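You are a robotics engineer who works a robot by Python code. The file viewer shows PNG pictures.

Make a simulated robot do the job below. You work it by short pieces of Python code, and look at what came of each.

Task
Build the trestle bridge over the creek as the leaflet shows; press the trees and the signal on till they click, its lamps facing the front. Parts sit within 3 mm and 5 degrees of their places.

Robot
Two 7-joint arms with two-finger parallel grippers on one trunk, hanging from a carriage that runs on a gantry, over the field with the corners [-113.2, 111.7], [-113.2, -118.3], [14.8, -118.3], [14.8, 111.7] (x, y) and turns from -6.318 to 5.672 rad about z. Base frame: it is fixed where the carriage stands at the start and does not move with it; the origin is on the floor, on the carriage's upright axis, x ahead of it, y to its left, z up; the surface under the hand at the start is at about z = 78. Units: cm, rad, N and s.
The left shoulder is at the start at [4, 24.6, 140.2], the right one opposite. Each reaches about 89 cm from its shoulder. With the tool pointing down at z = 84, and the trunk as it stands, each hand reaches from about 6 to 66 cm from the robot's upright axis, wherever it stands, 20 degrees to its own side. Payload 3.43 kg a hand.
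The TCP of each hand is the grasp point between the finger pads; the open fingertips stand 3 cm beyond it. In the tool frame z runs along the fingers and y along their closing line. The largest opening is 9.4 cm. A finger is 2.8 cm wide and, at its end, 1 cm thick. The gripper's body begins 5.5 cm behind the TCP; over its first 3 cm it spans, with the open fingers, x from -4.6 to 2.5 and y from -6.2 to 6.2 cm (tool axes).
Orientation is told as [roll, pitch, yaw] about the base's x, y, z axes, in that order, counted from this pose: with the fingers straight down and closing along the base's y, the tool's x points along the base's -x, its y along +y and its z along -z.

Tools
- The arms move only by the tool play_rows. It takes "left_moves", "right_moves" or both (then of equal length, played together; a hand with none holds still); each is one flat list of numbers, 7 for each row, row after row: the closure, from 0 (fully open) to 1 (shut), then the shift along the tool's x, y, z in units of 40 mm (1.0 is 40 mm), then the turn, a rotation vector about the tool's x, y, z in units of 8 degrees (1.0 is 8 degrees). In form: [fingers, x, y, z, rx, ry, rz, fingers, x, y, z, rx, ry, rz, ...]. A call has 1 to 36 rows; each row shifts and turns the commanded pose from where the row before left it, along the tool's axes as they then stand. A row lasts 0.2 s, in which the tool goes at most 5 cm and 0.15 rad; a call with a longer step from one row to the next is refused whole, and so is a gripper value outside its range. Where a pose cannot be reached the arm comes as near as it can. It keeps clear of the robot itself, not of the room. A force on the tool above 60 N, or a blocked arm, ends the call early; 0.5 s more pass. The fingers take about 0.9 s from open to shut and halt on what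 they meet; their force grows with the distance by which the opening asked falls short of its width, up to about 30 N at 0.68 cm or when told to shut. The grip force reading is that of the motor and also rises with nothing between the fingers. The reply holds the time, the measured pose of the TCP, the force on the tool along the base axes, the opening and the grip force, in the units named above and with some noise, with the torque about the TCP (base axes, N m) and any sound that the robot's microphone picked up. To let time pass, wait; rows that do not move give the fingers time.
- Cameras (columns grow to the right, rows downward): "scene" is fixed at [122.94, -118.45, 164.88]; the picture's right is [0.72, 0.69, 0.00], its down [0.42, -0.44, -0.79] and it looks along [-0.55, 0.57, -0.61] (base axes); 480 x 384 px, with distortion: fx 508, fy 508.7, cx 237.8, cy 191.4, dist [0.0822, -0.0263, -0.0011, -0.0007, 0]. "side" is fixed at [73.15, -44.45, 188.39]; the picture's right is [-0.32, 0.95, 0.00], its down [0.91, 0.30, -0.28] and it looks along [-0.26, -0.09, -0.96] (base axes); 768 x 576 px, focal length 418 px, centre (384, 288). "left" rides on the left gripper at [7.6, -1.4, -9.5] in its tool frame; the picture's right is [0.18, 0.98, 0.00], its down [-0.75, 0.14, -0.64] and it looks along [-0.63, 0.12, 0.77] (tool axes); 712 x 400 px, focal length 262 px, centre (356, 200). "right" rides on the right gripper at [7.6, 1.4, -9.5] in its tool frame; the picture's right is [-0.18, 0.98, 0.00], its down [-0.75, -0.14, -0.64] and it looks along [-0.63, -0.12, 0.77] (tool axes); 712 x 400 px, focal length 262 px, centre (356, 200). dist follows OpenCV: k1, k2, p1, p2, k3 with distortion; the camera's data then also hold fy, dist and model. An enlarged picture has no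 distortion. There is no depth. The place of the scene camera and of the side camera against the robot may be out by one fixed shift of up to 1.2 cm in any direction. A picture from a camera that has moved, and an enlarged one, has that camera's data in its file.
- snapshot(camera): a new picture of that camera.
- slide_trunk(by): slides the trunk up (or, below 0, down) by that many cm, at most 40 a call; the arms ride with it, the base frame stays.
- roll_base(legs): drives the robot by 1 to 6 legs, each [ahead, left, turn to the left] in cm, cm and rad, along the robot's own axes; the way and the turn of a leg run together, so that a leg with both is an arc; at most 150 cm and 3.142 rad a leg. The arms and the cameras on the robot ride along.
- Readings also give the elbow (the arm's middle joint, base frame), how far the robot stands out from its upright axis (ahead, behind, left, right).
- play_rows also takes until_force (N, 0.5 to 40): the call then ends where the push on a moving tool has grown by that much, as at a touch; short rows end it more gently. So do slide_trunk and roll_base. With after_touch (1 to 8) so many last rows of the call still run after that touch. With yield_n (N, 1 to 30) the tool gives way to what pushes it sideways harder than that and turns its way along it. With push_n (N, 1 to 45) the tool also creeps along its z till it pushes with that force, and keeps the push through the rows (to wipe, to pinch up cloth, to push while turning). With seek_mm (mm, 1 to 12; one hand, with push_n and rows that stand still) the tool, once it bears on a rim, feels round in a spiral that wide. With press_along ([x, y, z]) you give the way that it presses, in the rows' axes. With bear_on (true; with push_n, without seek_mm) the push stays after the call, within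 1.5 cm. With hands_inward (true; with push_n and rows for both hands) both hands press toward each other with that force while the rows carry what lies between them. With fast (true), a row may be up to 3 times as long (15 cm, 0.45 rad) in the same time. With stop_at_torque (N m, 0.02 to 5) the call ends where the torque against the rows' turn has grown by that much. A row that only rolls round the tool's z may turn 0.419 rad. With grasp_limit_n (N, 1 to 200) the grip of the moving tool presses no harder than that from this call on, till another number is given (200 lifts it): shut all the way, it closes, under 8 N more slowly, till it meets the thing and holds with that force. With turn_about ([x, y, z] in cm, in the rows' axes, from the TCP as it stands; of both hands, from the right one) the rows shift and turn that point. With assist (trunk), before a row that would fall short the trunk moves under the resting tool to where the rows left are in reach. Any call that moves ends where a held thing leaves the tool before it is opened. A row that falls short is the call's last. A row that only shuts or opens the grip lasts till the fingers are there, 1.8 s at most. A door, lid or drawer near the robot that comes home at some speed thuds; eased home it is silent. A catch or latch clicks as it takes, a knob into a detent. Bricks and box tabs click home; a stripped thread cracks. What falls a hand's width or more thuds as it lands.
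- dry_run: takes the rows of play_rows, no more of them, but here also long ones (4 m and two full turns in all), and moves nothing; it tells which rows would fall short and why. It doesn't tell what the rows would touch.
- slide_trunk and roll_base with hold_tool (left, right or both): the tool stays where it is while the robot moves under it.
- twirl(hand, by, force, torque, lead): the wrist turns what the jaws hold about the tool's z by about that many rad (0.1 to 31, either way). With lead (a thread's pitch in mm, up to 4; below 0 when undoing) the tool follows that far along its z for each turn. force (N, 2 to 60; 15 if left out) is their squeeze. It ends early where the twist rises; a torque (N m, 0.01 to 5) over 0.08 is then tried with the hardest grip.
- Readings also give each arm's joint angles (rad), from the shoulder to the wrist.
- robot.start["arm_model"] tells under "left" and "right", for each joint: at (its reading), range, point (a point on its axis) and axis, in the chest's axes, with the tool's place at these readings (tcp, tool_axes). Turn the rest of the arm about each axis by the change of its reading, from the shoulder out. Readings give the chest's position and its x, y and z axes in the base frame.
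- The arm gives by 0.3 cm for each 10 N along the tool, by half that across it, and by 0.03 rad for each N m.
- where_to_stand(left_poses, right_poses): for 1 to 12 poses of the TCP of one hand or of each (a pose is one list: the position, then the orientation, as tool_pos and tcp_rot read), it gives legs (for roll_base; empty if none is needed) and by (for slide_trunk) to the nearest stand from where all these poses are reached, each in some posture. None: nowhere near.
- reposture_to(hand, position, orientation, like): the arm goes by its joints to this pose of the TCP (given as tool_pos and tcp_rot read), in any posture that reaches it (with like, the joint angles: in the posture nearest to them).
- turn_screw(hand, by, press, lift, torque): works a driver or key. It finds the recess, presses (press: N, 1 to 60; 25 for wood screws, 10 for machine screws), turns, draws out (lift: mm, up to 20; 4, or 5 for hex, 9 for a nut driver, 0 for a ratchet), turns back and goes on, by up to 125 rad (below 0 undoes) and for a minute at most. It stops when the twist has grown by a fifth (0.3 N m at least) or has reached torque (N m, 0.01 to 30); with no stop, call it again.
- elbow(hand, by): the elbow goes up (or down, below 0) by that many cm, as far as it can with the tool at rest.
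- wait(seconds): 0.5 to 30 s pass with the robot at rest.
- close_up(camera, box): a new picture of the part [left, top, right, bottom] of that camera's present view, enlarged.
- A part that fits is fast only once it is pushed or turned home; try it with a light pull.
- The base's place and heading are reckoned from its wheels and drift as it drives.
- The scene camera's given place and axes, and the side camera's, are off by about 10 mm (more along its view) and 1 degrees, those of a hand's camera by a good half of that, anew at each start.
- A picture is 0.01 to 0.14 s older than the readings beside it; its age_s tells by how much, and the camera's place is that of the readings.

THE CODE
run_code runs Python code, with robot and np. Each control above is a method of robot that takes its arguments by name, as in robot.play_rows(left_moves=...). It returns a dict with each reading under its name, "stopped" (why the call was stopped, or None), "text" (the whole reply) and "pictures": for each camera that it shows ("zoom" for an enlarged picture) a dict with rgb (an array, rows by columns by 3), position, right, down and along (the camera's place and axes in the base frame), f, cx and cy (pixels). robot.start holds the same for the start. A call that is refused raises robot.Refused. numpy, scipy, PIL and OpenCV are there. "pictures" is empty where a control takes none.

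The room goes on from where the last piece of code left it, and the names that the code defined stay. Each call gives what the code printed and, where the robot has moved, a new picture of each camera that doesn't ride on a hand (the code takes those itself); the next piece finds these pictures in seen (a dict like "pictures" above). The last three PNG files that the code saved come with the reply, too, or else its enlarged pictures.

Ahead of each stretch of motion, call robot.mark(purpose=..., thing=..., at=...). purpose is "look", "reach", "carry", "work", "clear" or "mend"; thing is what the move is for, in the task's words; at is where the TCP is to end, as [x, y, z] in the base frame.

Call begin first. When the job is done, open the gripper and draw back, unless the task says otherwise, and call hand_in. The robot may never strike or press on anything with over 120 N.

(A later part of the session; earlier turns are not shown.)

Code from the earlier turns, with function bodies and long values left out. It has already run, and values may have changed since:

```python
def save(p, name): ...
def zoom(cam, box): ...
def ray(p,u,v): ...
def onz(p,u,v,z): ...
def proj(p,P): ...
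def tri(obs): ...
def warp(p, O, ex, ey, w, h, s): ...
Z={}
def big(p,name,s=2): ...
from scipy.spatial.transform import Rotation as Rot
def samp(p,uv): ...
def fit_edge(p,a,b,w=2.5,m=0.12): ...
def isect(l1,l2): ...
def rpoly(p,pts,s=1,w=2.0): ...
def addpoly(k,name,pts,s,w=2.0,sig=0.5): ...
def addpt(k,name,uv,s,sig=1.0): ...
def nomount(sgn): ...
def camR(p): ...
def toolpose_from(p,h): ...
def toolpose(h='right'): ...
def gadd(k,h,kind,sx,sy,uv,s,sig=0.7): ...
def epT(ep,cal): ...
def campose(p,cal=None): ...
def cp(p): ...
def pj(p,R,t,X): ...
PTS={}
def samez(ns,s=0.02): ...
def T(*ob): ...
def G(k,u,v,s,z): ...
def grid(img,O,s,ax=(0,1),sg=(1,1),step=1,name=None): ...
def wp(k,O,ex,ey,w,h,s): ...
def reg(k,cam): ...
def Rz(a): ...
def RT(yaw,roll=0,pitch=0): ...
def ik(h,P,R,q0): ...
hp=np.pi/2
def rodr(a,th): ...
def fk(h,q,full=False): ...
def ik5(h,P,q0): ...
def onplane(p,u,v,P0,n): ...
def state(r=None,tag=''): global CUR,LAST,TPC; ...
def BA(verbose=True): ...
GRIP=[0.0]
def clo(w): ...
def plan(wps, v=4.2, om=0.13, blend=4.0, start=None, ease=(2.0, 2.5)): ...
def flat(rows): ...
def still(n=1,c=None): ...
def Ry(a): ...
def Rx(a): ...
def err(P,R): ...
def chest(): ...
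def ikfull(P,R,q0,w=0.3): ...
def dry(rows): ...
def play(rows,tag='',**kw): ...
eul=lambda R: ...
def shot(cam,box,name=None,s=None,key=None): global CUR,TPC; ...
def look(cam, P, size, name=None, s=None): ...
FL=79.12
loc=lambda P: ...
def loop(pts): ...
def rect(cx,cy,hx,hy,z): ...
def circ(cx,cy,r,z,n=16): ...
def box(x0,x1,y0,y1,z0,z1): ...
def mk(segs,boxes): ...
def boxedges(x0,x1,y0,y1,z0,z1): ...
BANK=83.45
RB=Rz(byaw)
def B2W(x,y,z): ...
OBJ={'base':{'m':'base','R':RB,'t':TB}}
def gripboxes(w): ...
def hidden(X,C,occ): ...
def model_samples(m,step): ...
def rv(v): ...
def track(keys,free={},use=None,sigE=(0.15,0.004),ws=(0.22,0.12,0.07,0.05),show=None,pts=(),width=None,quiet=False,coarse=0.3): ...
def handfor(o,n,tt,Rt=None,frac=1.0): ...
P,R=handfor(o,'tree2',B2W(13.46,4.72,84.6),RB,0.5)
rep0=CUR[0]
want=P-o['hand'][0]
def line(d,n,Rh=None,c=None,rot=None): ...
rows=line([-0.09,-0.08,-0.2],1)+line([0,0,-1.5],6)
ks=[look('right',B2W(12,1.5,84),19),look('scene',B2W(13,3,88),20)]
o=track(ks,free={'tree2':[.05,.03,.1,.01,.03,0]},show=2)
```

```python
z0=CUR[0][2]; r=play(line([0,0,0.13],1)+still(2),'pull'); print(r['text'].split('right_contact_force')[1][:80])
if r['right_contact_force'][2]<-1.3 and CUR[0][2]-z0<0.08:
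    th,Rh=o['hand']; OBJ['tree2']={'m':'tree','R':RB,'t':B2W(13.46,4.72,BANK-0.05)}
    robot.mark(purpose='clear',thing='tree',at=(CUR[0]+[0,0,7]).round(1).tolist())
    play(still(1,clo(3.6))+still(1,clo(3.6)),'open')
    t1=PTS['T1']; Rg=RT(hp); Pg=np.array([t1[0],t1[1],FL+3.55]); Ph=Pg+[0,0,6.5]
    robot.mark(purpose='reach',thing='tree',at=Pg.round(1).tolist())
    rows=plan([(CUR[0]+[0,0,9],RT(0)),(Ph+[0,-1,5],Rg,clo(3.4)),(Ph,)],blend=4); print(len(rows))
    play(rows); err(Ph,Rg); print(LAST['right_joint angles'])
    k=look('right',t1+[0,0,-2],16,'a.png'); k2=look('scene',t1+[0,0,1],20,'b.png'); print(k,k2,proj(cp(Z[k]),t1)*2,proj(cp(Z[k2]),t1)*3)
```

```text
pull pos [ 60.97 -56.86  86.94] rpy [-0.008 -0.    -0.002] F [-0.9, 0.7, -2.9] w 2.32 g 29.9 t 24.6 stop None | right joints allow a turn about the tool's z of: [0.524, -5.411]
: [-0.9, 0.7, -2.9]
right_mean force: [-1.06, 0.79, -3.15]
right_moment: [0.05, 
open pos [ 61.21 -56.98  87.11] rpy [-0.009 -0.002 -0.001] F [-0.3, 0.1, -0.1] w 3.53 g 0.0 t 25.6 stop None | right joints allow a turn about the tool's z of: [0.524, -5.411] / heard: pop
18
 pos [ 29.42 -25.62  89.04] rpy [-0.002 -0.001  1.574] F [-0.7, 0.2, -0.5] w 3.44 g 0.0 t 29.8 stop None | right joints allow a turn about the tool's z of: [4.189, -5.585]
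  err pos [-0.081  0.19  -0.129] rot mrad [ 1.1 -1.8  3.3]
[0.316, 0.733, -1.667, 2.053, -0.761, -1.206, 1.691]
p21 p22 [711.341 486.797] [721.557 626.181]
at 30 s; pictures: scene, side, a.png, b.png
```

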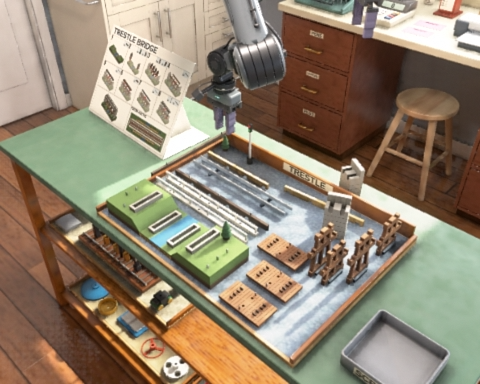

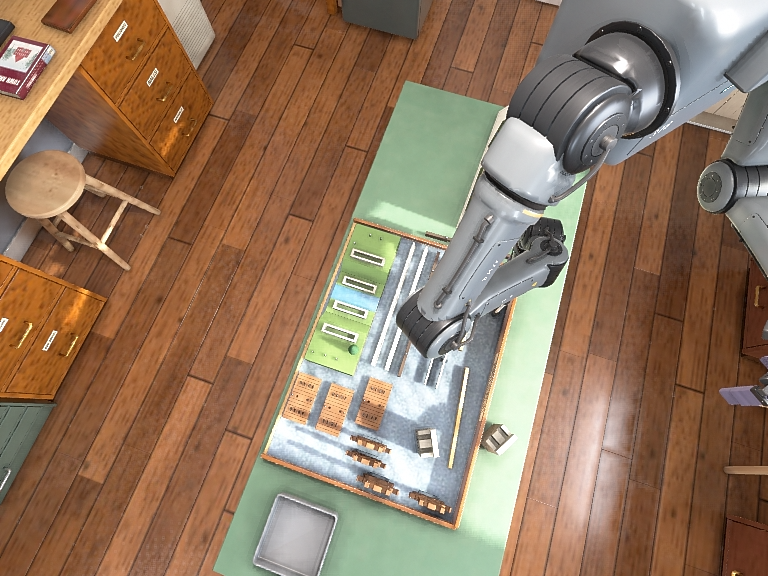

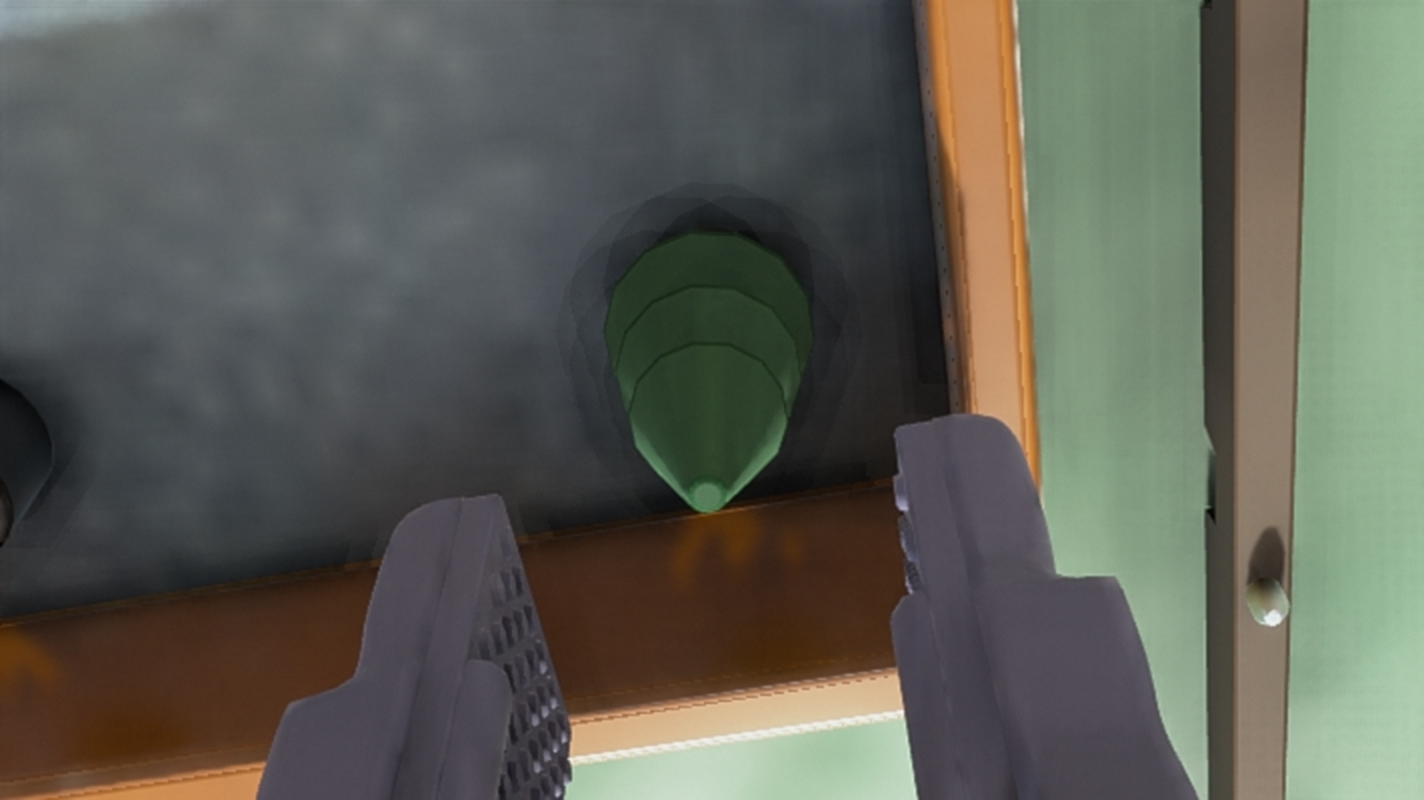

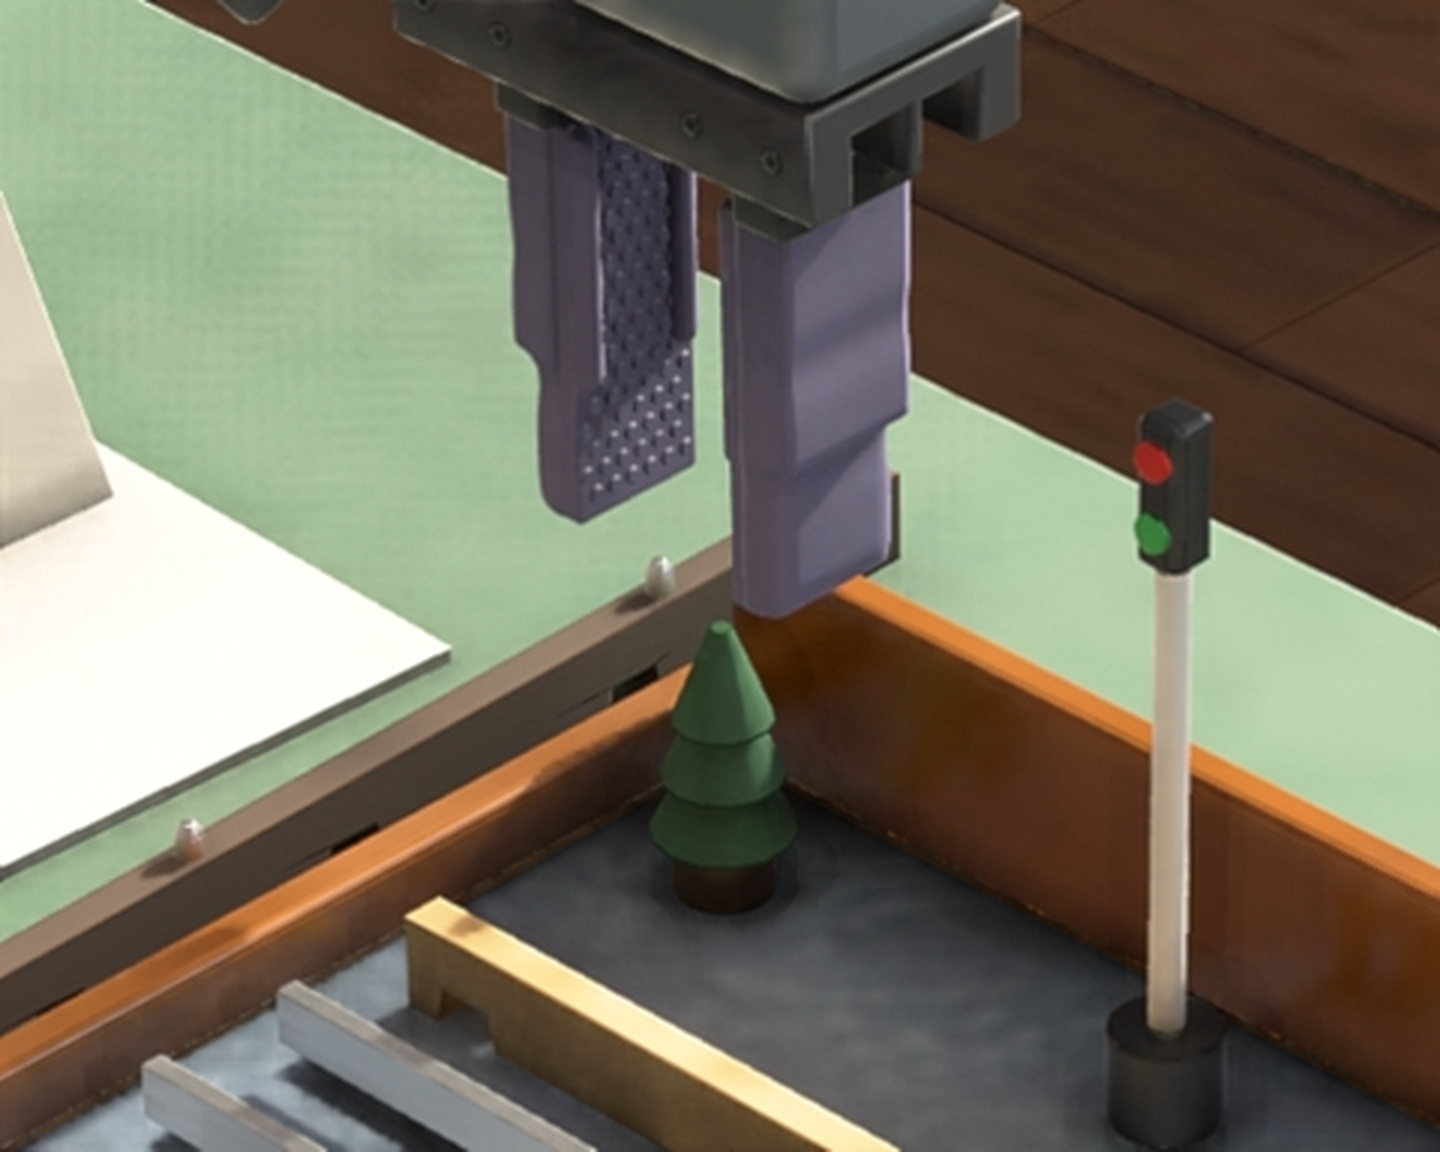

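```python
ka=look('scene',B2W(13.46,4.72,85),12); kb=look('side',B2W(13.46,4.72,85),12)
o2=track([ka,kb],free={'tree2':[.1,.1,.2,.05,.05,0]},show=1.6,use=['base','tree2'])
print(proj(cp(Z[ka]),B2W(13.46,4.72,BANK+5.25))*2)
```

```text
fit: p23/base:98,0.06mm p23/tree2:50,0.28mm p24/base:134,0.06mm p24/tree2:55,0.19mm
 hand err [0. 0. 0. 0. 0. 0.] sd [0.15 0.15 0.15 4.   4.   4.  ]
 tree2: moved [-0.   -0.06  0.11 -1.89  3.7   0.  ] sd [0.02 0.02 0.02 7.88 7.66 0.  ] | in base frame [13.46  4.66 83.51] rpy mrad [-1.9  3.7 -0. ]
[476.999 241.956]
at 30 s; pictures: a.png, b.png
```

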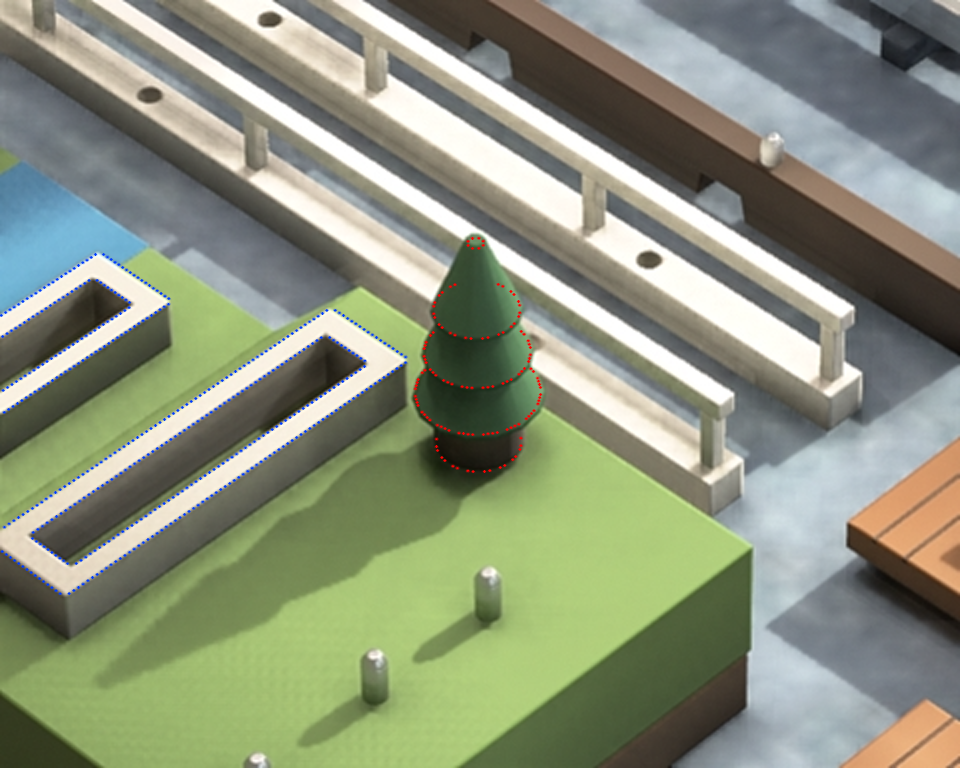

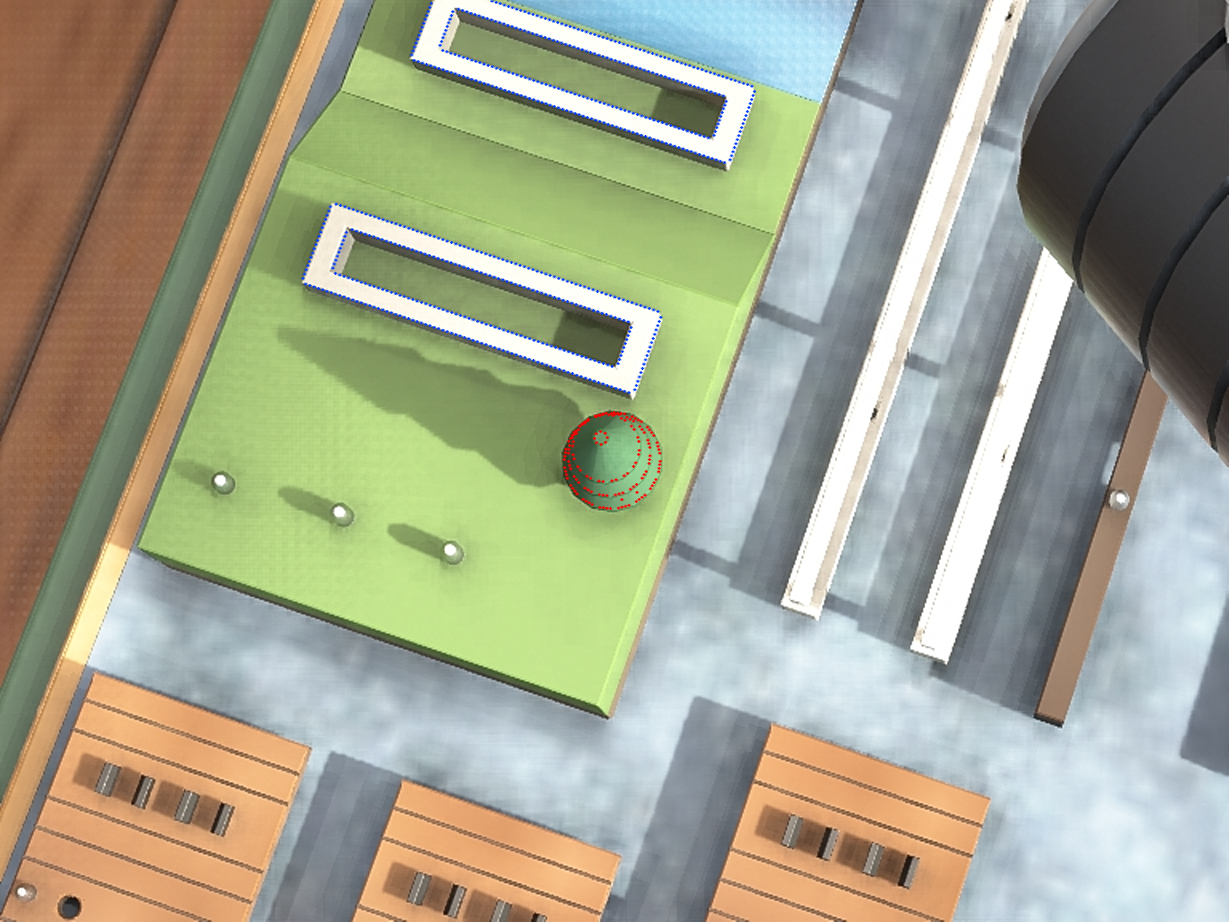

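```python
OBJ['tree1']={'m':'tree','R':np.eye(3),'t':np.array([t1[0],t1[1],FL])}
ka=look('right',t1+[0,0,-2],16); kb=look('scene',t1+[0,0,-2],16)
o=track([ka,kb],free={'tree1':[.1,.1,.1,0,0,0]},use=['tree1'],pts=[(ka,'tree1',[0,0,5.25],(707,496),2)])
tt=o['tree1'][0]; print(tt)
Pg=tt+[0.06,0,3.5]
rows=plan([(Pg,RT(hp),clo(3.25))],start=o['hand'],v=1.5)
for r_ in rows: r_[0]=clo(3.25)
play(rows,until_force=6)
play(still(1,1.0),'close')
def hold(n,o=None):
    t,R=OBJ[n]['t'],OBJ[n]['R']; th,Rh=CUR
    OBJ[n]={'m':OBJ[n]['m'],'held':True,'R':Rh.T@R,'t':Rh.T@(t-th)}; print('in hand',OBJ[n]['t'])
hold('tree1'); OBJ['tree1']['t'][1]=0
ka=look('right',tt+[0,0,2],12); kb=look('scene',tt+[0,0,2],16)
o=track([ka,kb],free={'tree1':[.03,.15,.1,.03,.02,0]},use=['tree1'],show=1.5); print(OBJ['tree1']['t'])
```

```text
fit: p25/tree1:53,0.21mm p26/tree1:53,0.26mm
 hand err [-0.   -0.05 -0.25 -0.23 -0.46 -0.01] sd [0.06 0.06 0.09 3.5  3.32 4.  ]
 tree1: moved [ 0.03 -0.08 -0.02  0.    0.    0.  ] sd [0.05 0.05 0.05 0.   0.   0.  ] | in base frame [-18.08  35.86  79.1 ] rpy mrad [ 0.   0.  -1.4]
[ 29.538 -25.885  79.101]
 pos [ 29.57 -26.05  83.03] rpy [-0.006 -0.001  1.574] F [-0.1, 0.3, 0.3] w 3.27 g 0.1 t 32.8 stop None | right joints allow a turn about the tool's z of: [4.014, -5.411]
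close pos [ 29.33 -25.93  82.98] rpy [-0.006 -0.     1.566] F [-0.3, -0.3, -1.0] w 2.45 g 30.3 t 34.0 stop None | right joints allow a turn about the tool's z of: [4.014, -5.411]
in hand [-0.048 -0.186  3.882]
 fit: p27/tree1:41,0.17mm p28/tree1:18,0.41mm
 hand err [ 0.02 -0.04 -0.07  0.49 -0.19  0.  ] sd [0.1  0.09 0.09 3.96 3.98 4.  ]
 tree1: moved [-0.01  0.01  0.08 -0.93 -0.81  0.  ] sd [ 0.02  0.04  0.07 10.83  7.47  0.  ] | in base frame [-18.25  35.83  79.12] rpy mrad [-0.4 -1.  -1.4]
[-0.061  0.009  3.798]
at 34 s; pictures: scene, side, a.png, b.png
```

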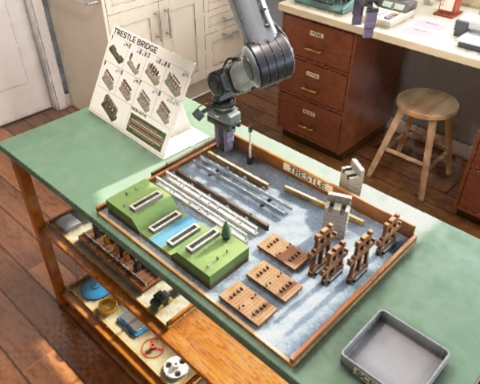

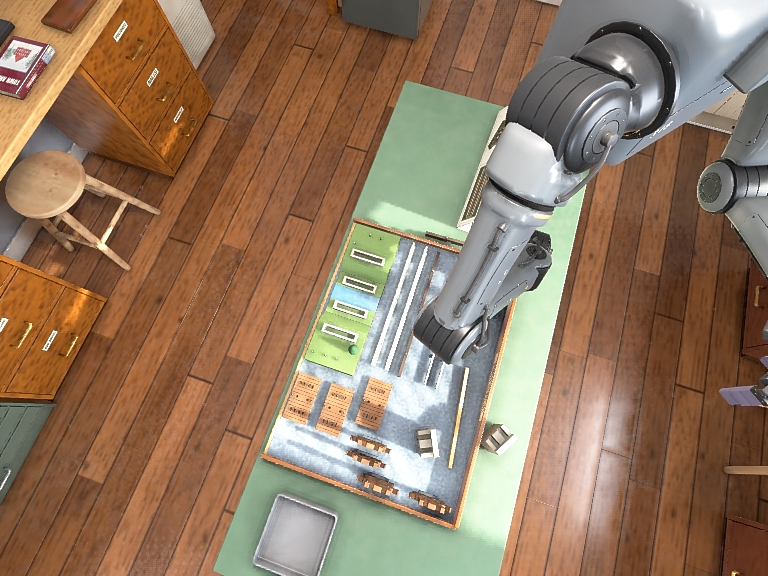

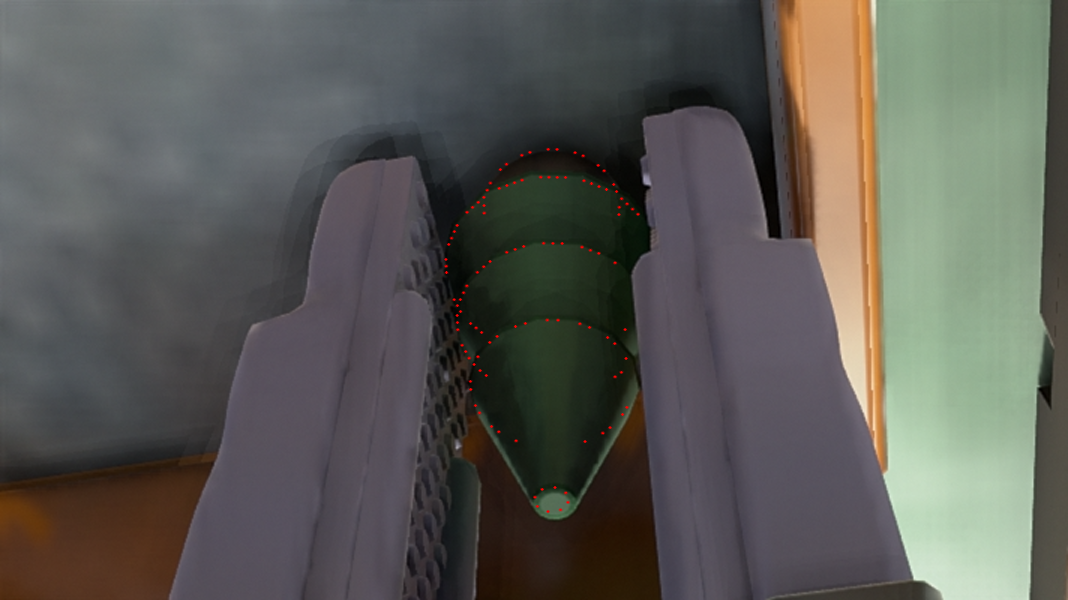

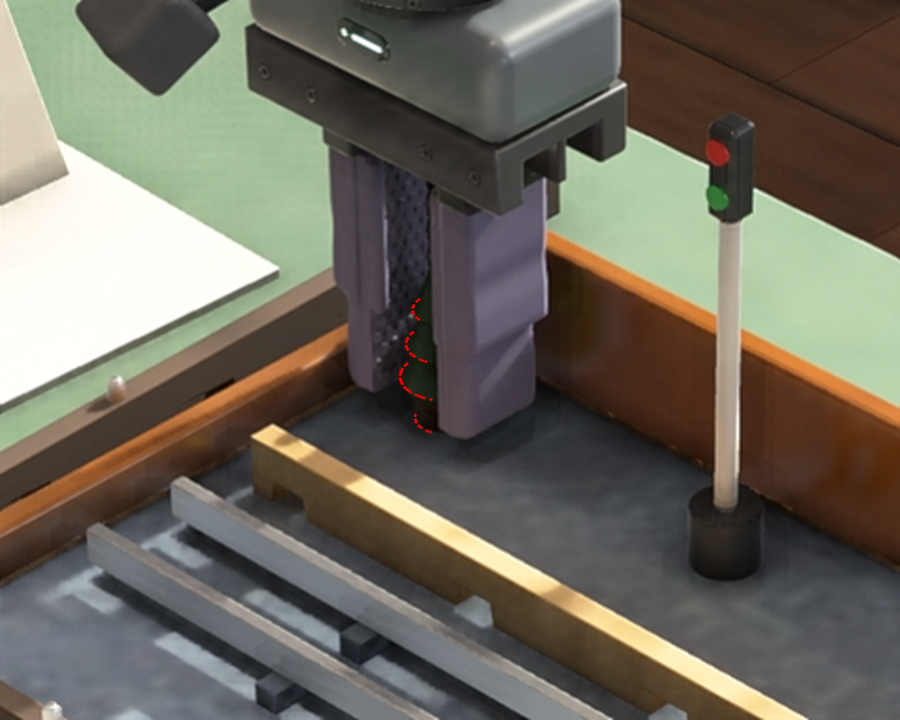

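```python
def tcpfor(n,tt,Rt):
    o_=OBJ[n]; Rh=Rt@o_['R'].T; return np.array(tt)-Rh@o_['t'],Rh
OBJ['tree1']['R']=OBJ['tree1']['R']@Rz(hp)
Ph,Rg=tcpfor('tree1',B2W(-13.46,-4.72,85.1),RB); print(Ph,eul(Rg))
robot.mark(purpose='carry',thing='tree',at=(Ph-[0,0,1.7]).round(1).tolist())
rows=plan([(CUR[0]+[0,-0.3,9],),(Ph+[0,0,4],Rg),(Ph,)],blend=4); print(len(rows))
play(rows); err(Ph,Rg); print(LAST['right_joint angles'])
ks=[look('right',B2W(-12,-1.5,84),22),look('scene',B2W(-12,-3,87),20),shot('right',[0,0,712,400])]
o=track(ks,free={'tree1':[.03,.03,.03,.005,.02,0]},show=2)
```

```text
[ 34.148 -66.443  88.898] [-0.0053898937584362806, -0.0013046474088316273, -0.0037488915441680243]
18
 pos [ 34.45 -66.6   88.74] rpy [-0.008  0.002 -0.   ] F [1.2, 0.4, 0.1] w 2.45 g 29.8 t 37.9 stop None | right joints allow a turn about the tool's z of: [0.698, -5.411]
  err pos [ 0.307 -0.159 -0.157] rot mrad [-2.9  2.8  3.4]
[-0.248, 1.189, -2.126, 1.679, 0.85, -0.447, 2.279]
 fit: p29/base:75,0.04mm p29/tree1:35,0.16mm p30/base:108,0.16mm p30/tree1:29,0.19mm p31/base:75,0.09mm p31/tree1:39,0.17mm
 hand err [ 0.01  0.03 -0.06  1.9  -2.85  0.95] sd [0.02 0.02 0.03 2.23 1.3  1.87]
 tree1: moved [-0.   -0.01 -0.02  0.51  0.81 -0.  ] sd [0.02 0.01 0.02 4.01 6.78 0.  ] | in base frame [-13.14  -4.86  84.87] rpy mrad [-0.5  0.8  4.3]
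at 38 s; pictures: scene, side, a.png, b.png, c.png
```

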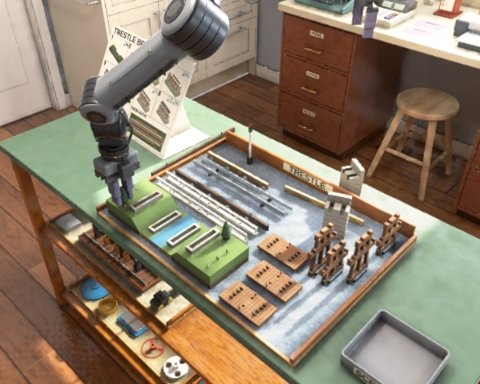

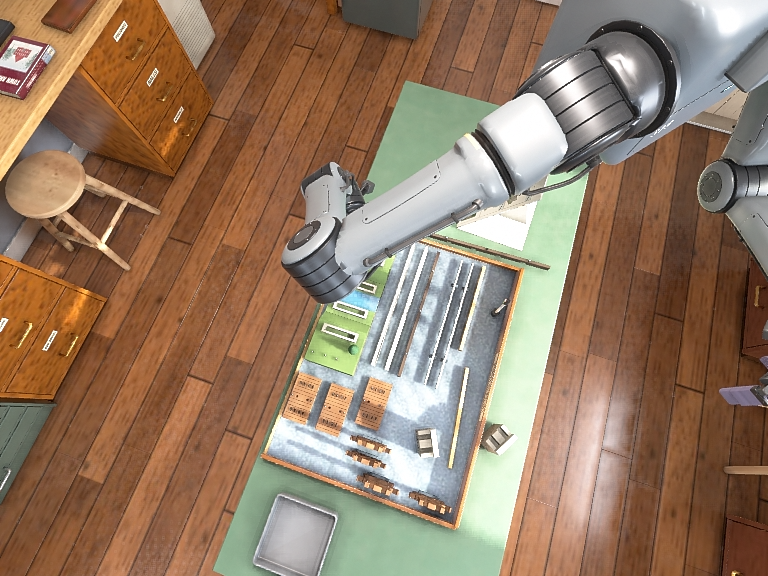

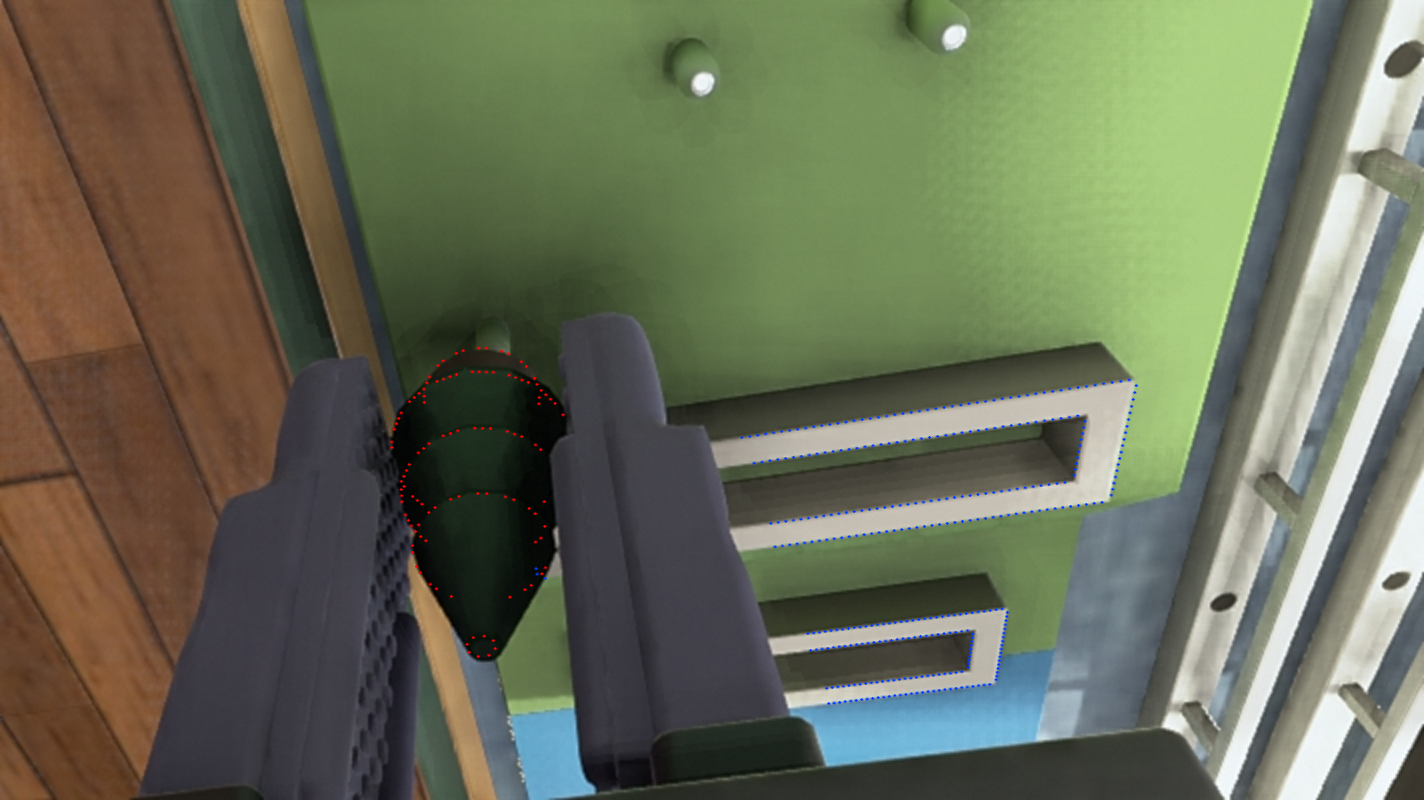

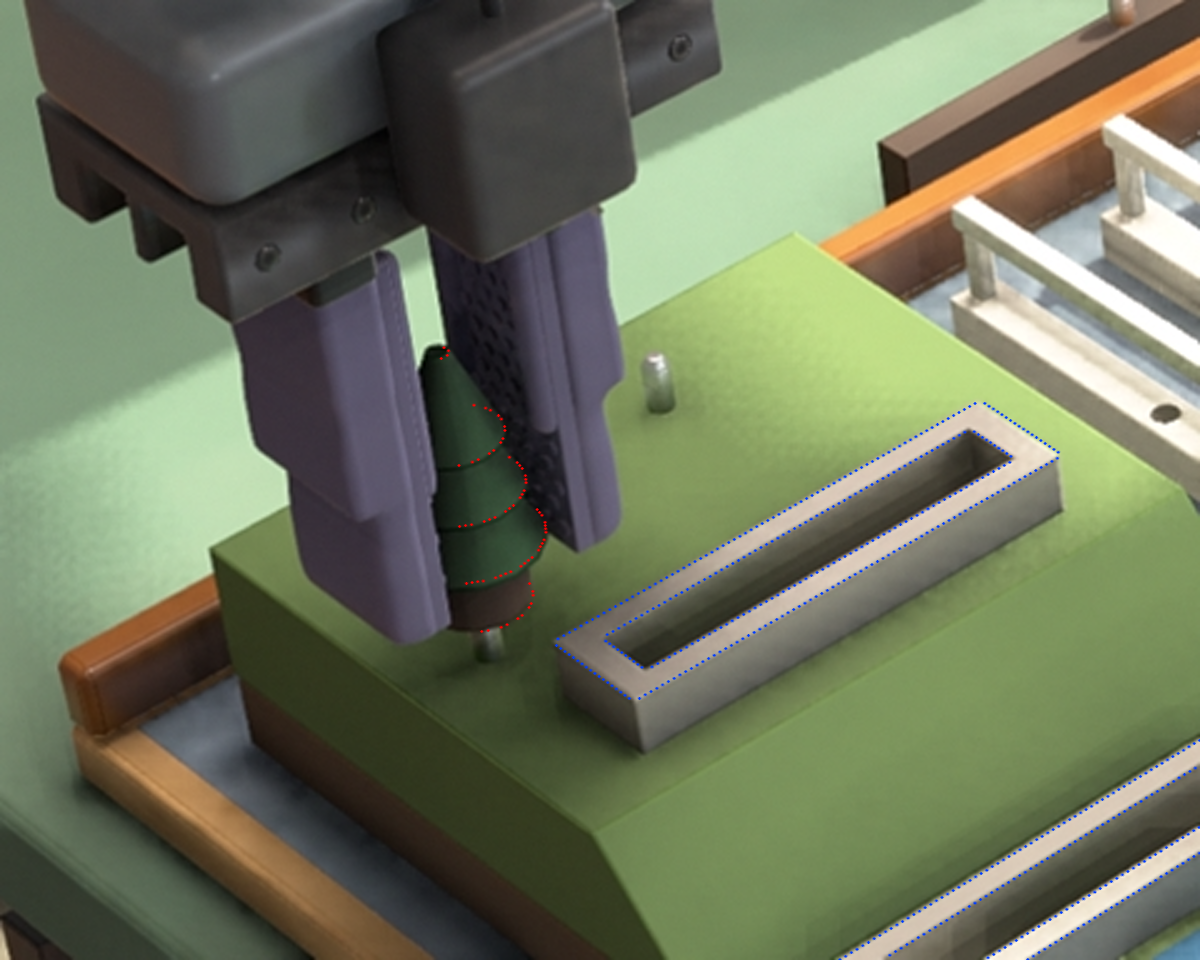

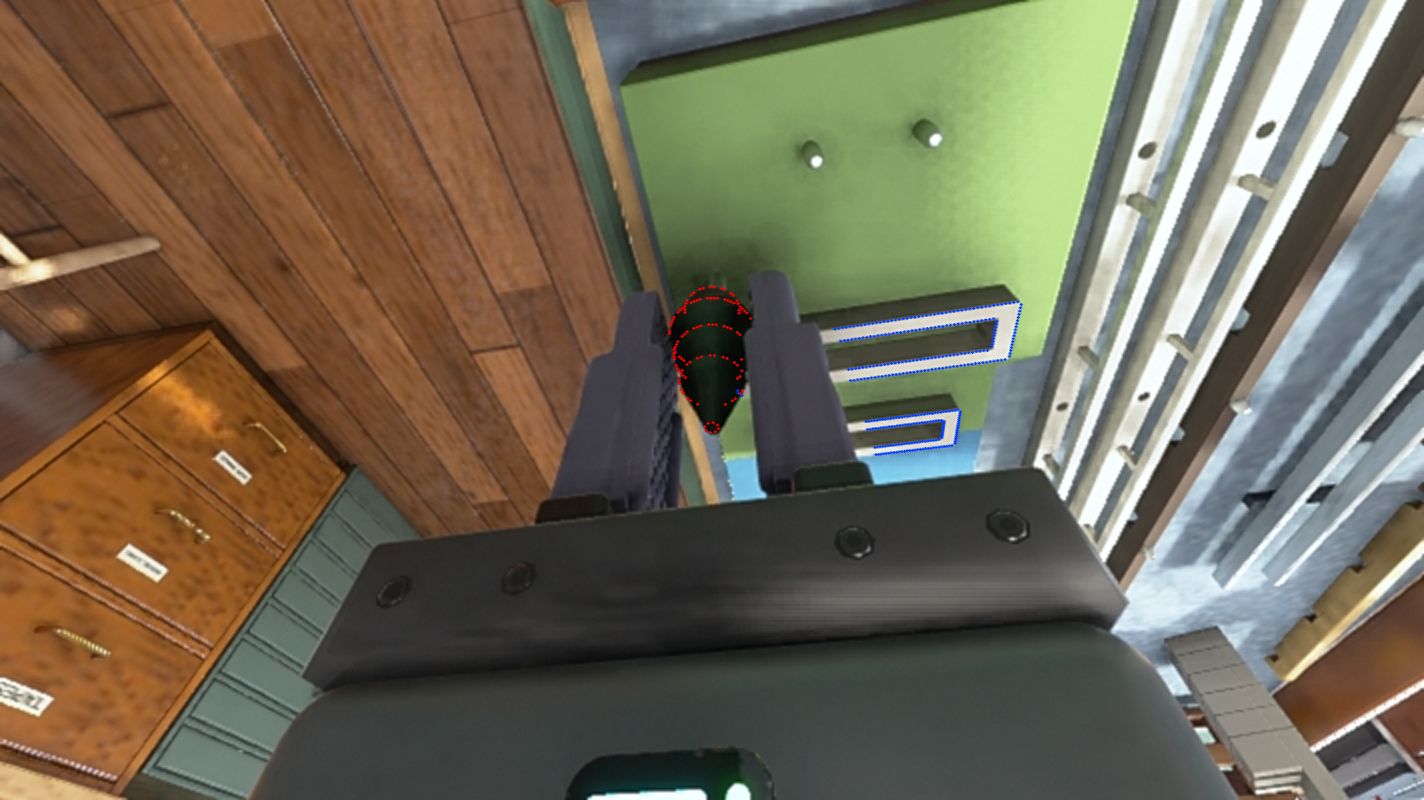

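```python
MLOG=[]
def step(o,n,tt,Rt=None,frac=1.0,v=1.0,extra=0,**kw):
    P,R=handfor(o,n,tt,Rt,frac); rows=plan([(P,R)],start=o['hand'],v=v,ease=(1,1.5))+still(extra); rep0=CUR; 
    r=play(rows,**kw); print('  asked',P-o['hand'][0],np.round(Rot.from_matrix(R@o['hand'][1].T).as_rotvec()*1e3,1),'reported',CUR[0]-rep0[0],np.round(Rot.from_matrix(CUR[1]@rep0[1].T).as_rotvec()*1e3,1),'q',r['right_joint angles']); return r
step(o,'tree1',B2W(-13.46,-4.72,84.55),extra=1)
ks=[look('right',B2W(-12,-1.5,84),22),look('scene',B2W(-12,-3,87),20)]
o=track(ks,free={'tree1':[.02,.02,.02,.003,.01,0]})
e=B2W(-13.46,-4.72,0)[:2]-o['tree1'][0][:2]; print(e)
if np.linalg.norm(e)<0.17:
    robot.mark(purpose='work',thing='tree',at=B2W(-13.46,-4.72,87.2).round(1).tolist())
    r=play(line([e[0],e[1],-0.15],1)+line([0,0,-(o['tree1'][0][2]-0.15-82.9)],6),until_force=16)
    ks=[look('right',B2W(-12,-1.5,84),22),look('scene',B2W(-12,-3,87),20)]
    o=track(ks,free={'tree1':[.05,.03,.1,.01,.03,0]},show=1.6)
```

```text
pos [ 34.2  -66.24  88.33] rpy [-0.007 -0.001  0.001] F [0.4, -0.2, -0.8] w 2.45 g 30.2 t 38.7 stop None | right joints allow a turn about the tool's z of: [0.698, -5.411]
  asked [-0.317  0.139 -0.321] [0. 0. 0.] reported [-0.259  0.359 -0.406] [ 1.2 -2.   1. ] q [-0.251, 1.175, -2.121, 1.669, 0.846, -0.454, 2.281]
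 fit: p32/base:68,0.04mm p32/tree1:35,0.16mm p33/base:108,0.16mm p33/tree1:26,0.16mm
 hand err [-0.02 -0.15 -0.09  0.84 -0.93  0.51] sd [0.02 0.02 0.02 2.46 1.61 2.22]
 tree1: moved [-0.   -0.01 -0.01  0.42 -0.53 -0.  ] sd [0.02 0.01 0.02 2.77 6.1  0.  ] | in base frame [-13.44  -4.69  84.42] rpy mrad [0.  0.2 4.9]
[-0.02  -0.033]
 pos [ 34.16 -66.33  87.37] rpy [-0.005  0.002  0.002] F [0.1, 2.9, 13.3] w 2.45 g 30.0 t 40.3 stop None | right joints allow a turn about the tool's z of: [0.698, -5.411] / heard: snap
 fit: p34/base:60,0.04mm p34/tree1:28,0.16mm p35/base:108,0.14mm p35/tree1:21,0.13mm
 hand err [-0.06 -0.07 -0.11  1.88 -2.45  0.09] sd [0.03 0.02 0.04 2.88 1.85 2.65]
 tree1: moved [ 0.   -0.   -0.05  2.    9.57  0.  ] sd [ 0.04  0.02  0.04  6.77 11.31  0.  ] | in base frame [-13.52  -4.68  83.39] rpy mrad [ 5.  10.9  5.5]
at 40 s; pictures: scene, side, a.png, b.png
```

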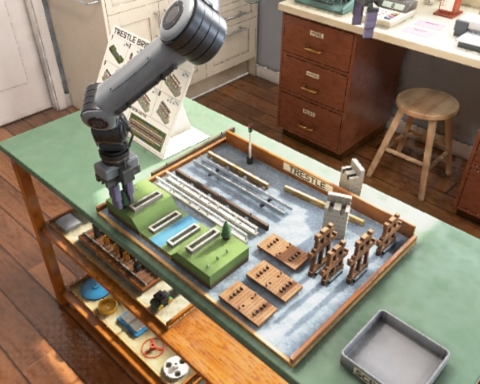

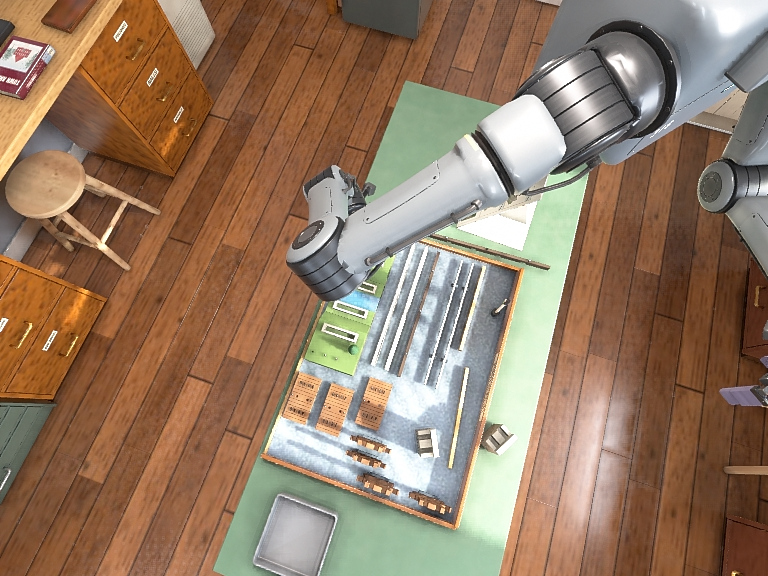

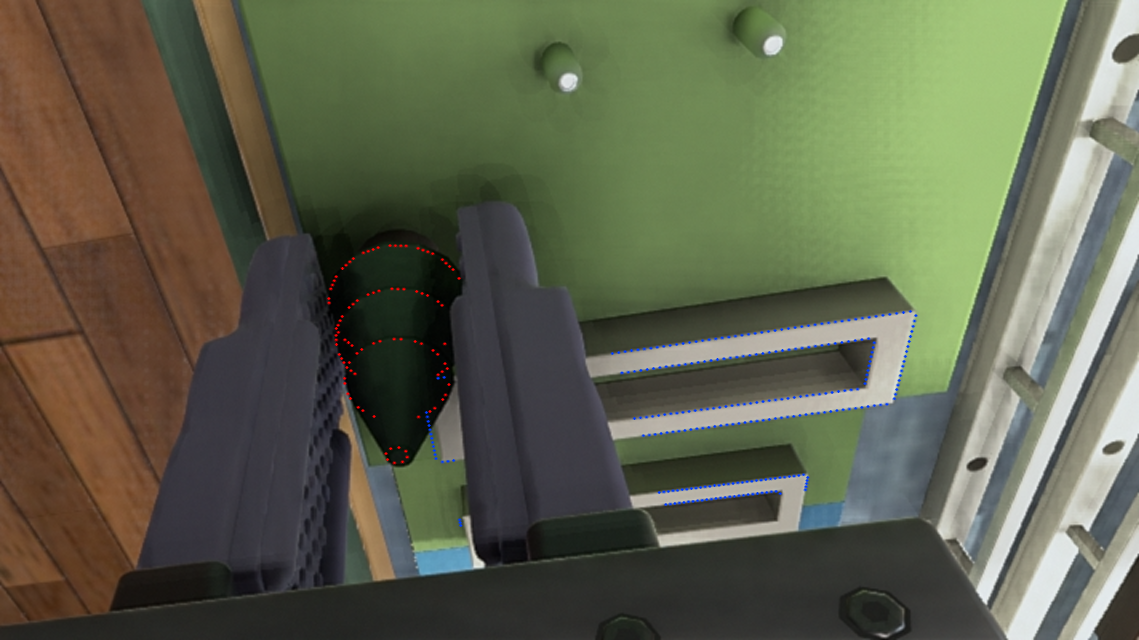

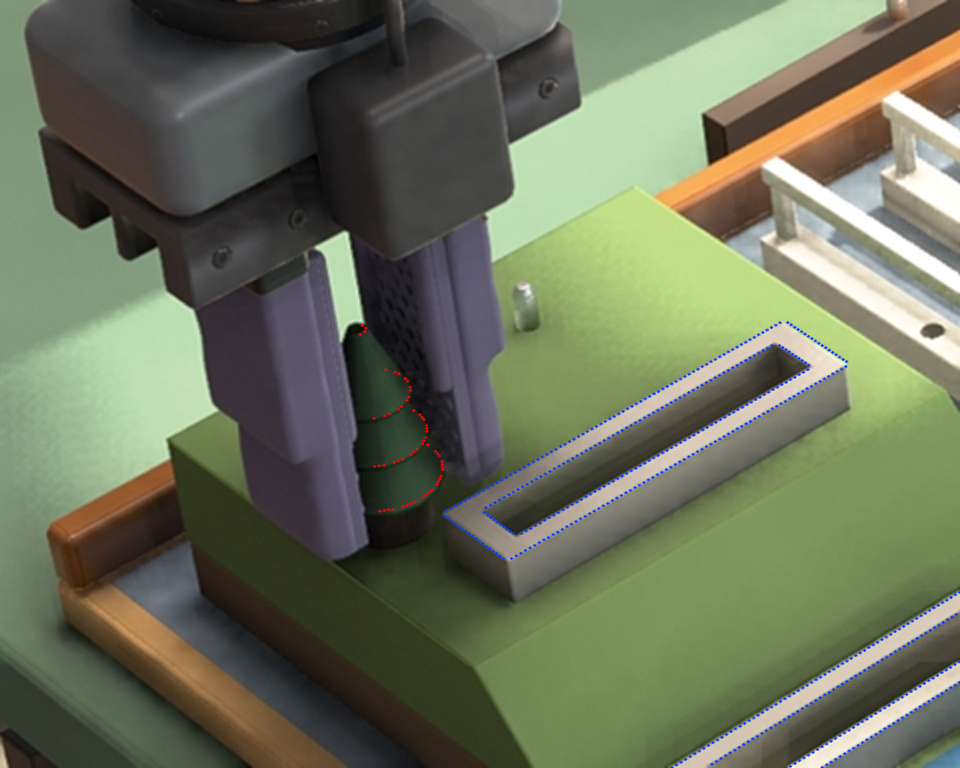

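```python
r=play(line([0,0.05,0.56],2)+still(2),'pull'); print(r.get('right_mean force'))
```

```text
pull pos [ 34.17 -66.32  87.37] rpy [-0.006  0.002  0.002] F [-0.1, -1.0, -3.2] w 2.45 g 30.0 t 41.2 stop None | right joints allow a turn about the tool's z of: [0.698, -5.411]
[-0.2, -0.92, -3.41]
at 41 s; pictures: scene, side
```

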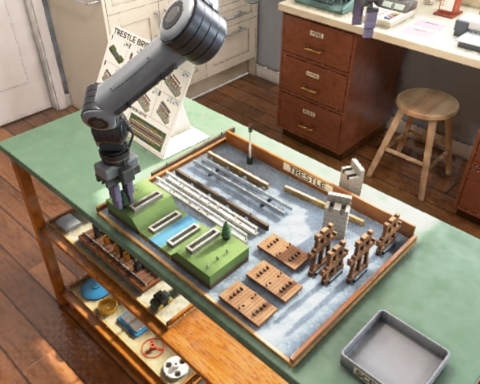

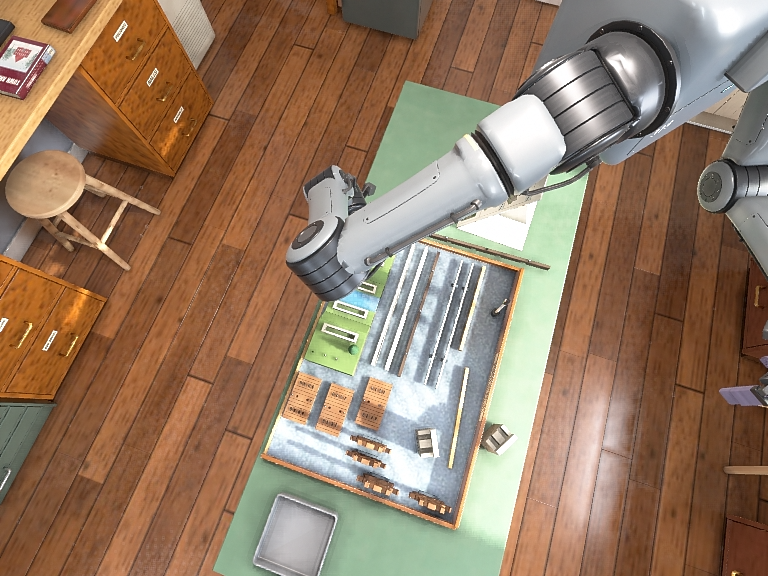

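```python
r=play(line([0,-0.01,-0.17],1)+still(1),'ease')
robot.mark(purpose='clear',thing='tree',at=(CUR[0]+[0,0,6]).round(1).tolist())
r=play(still(1,clo(3.7)),'open')
OBJ['tree1']={'m':'tree','R':RB,'t':B2W(-13.46,-4.72,BANK-0.05)}
if 'pop' not in r['text']:
    Pg=B2W(13.46,4.7,83.5+3.55); Rg=RT(0)
    robot.mark(purpose='mend',thing='tree',at=Pg.round(1).tolist())
    rows=plan([(CUR[0]+[0,0,7.5],),(Pg+[0,0,7.5],Rg),(Pg+[0,0,1.3],)],blend=2.2); print(len(rows))
    play(rows); err(Pg+[0,0,1.3],Rg)
    ks=[look('right',B2W(12,1.5,84),19),look('scene',B2W(13,3,88),20)]
    o=track(ks,free={'tree2':[.03,.03,.05,0,0,0]},show=1.6); print(o['hand'][0]-Pg)
    ka=look('scene',B2W(-13.46,-4.72,85),12); kb=look('side',B2W(-13.46,-4.72,85),12)
    o2=track([ka,kb],free={'tree1':[.1,.1,.2,.05,.05,0]},use=['base','tree1'])
```

```text
ease pos [ 34.17 -66.32  87.37] rpy [-0.006  0.003  0.002] F [0.3, -0.2, -0.4] w 2.45 g 30.3 t 41.7 stop None | right joints allow a turn about the tool's z of: [0.698, -5.411]
open pos [ 34.08 -66.23  87.21] rpy [-0.005  0.002  0.002] F [-0.1, 0.4, -0.3] w 3.71 g 0.1 t 42.7 stop None | right joints allow a turn about the tool's z of: [0.698, -5.411]
12
 pos [ 61.33 -57.22  88.26] rpy [-0.004  0.002  0.001] F [-0.5, -0.5, -0.2] w 3.71 g 0.0 t 45.5 stop None | right joints allow a turn about the tool's z of: [0.524, -5.411]
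  err pos [ 0.212 -0.225 -0.088] rot mrad [-4.   1.9  0.7]
 fit: p36/base:70,0.05mm p36/tree2:43,0.15mm p37/base:119,0.05mm p37/tree2:30,0.27mm
 hand err [-0.02 -0.06  0.13 -1.44  0.16 -0.18] sd [0.02 0.02 0.04 3.23 3.63 1.88]
 tree2: moved [-0.01  0.03 -0.02 -0.   -0.   -0.  ] sd [0.01 0.02 0.02 0.   0.   0.  ] | in base frame [13.45  4.69 83.49] rpy mrad [-1.9  3.7 -0. ]
[ 0.189 -0.28   1.345]
 fit: p38/base:103,0.07mm p38/tree1:37,0.20mm p39/base:31,0.26mm p39/tree1:12,0.26mm
 hand err [0. 0. 0. 0. 0. 0.] sd [0.15 0.15 0.15 4.   4.   4.  ]
 tree1: moved [ -0.01  -0.12  -0.15 -31.65 -35.33   0.  ] sd [ 0.04  0.04  0.04 14.95 14.56  0.  ] | in base frame [-13.47  -4.84  83.25] rpy mrad [-31.7 -35.3   0.6]
at 46 s; pictures: scene, side, a.png, b.png
```

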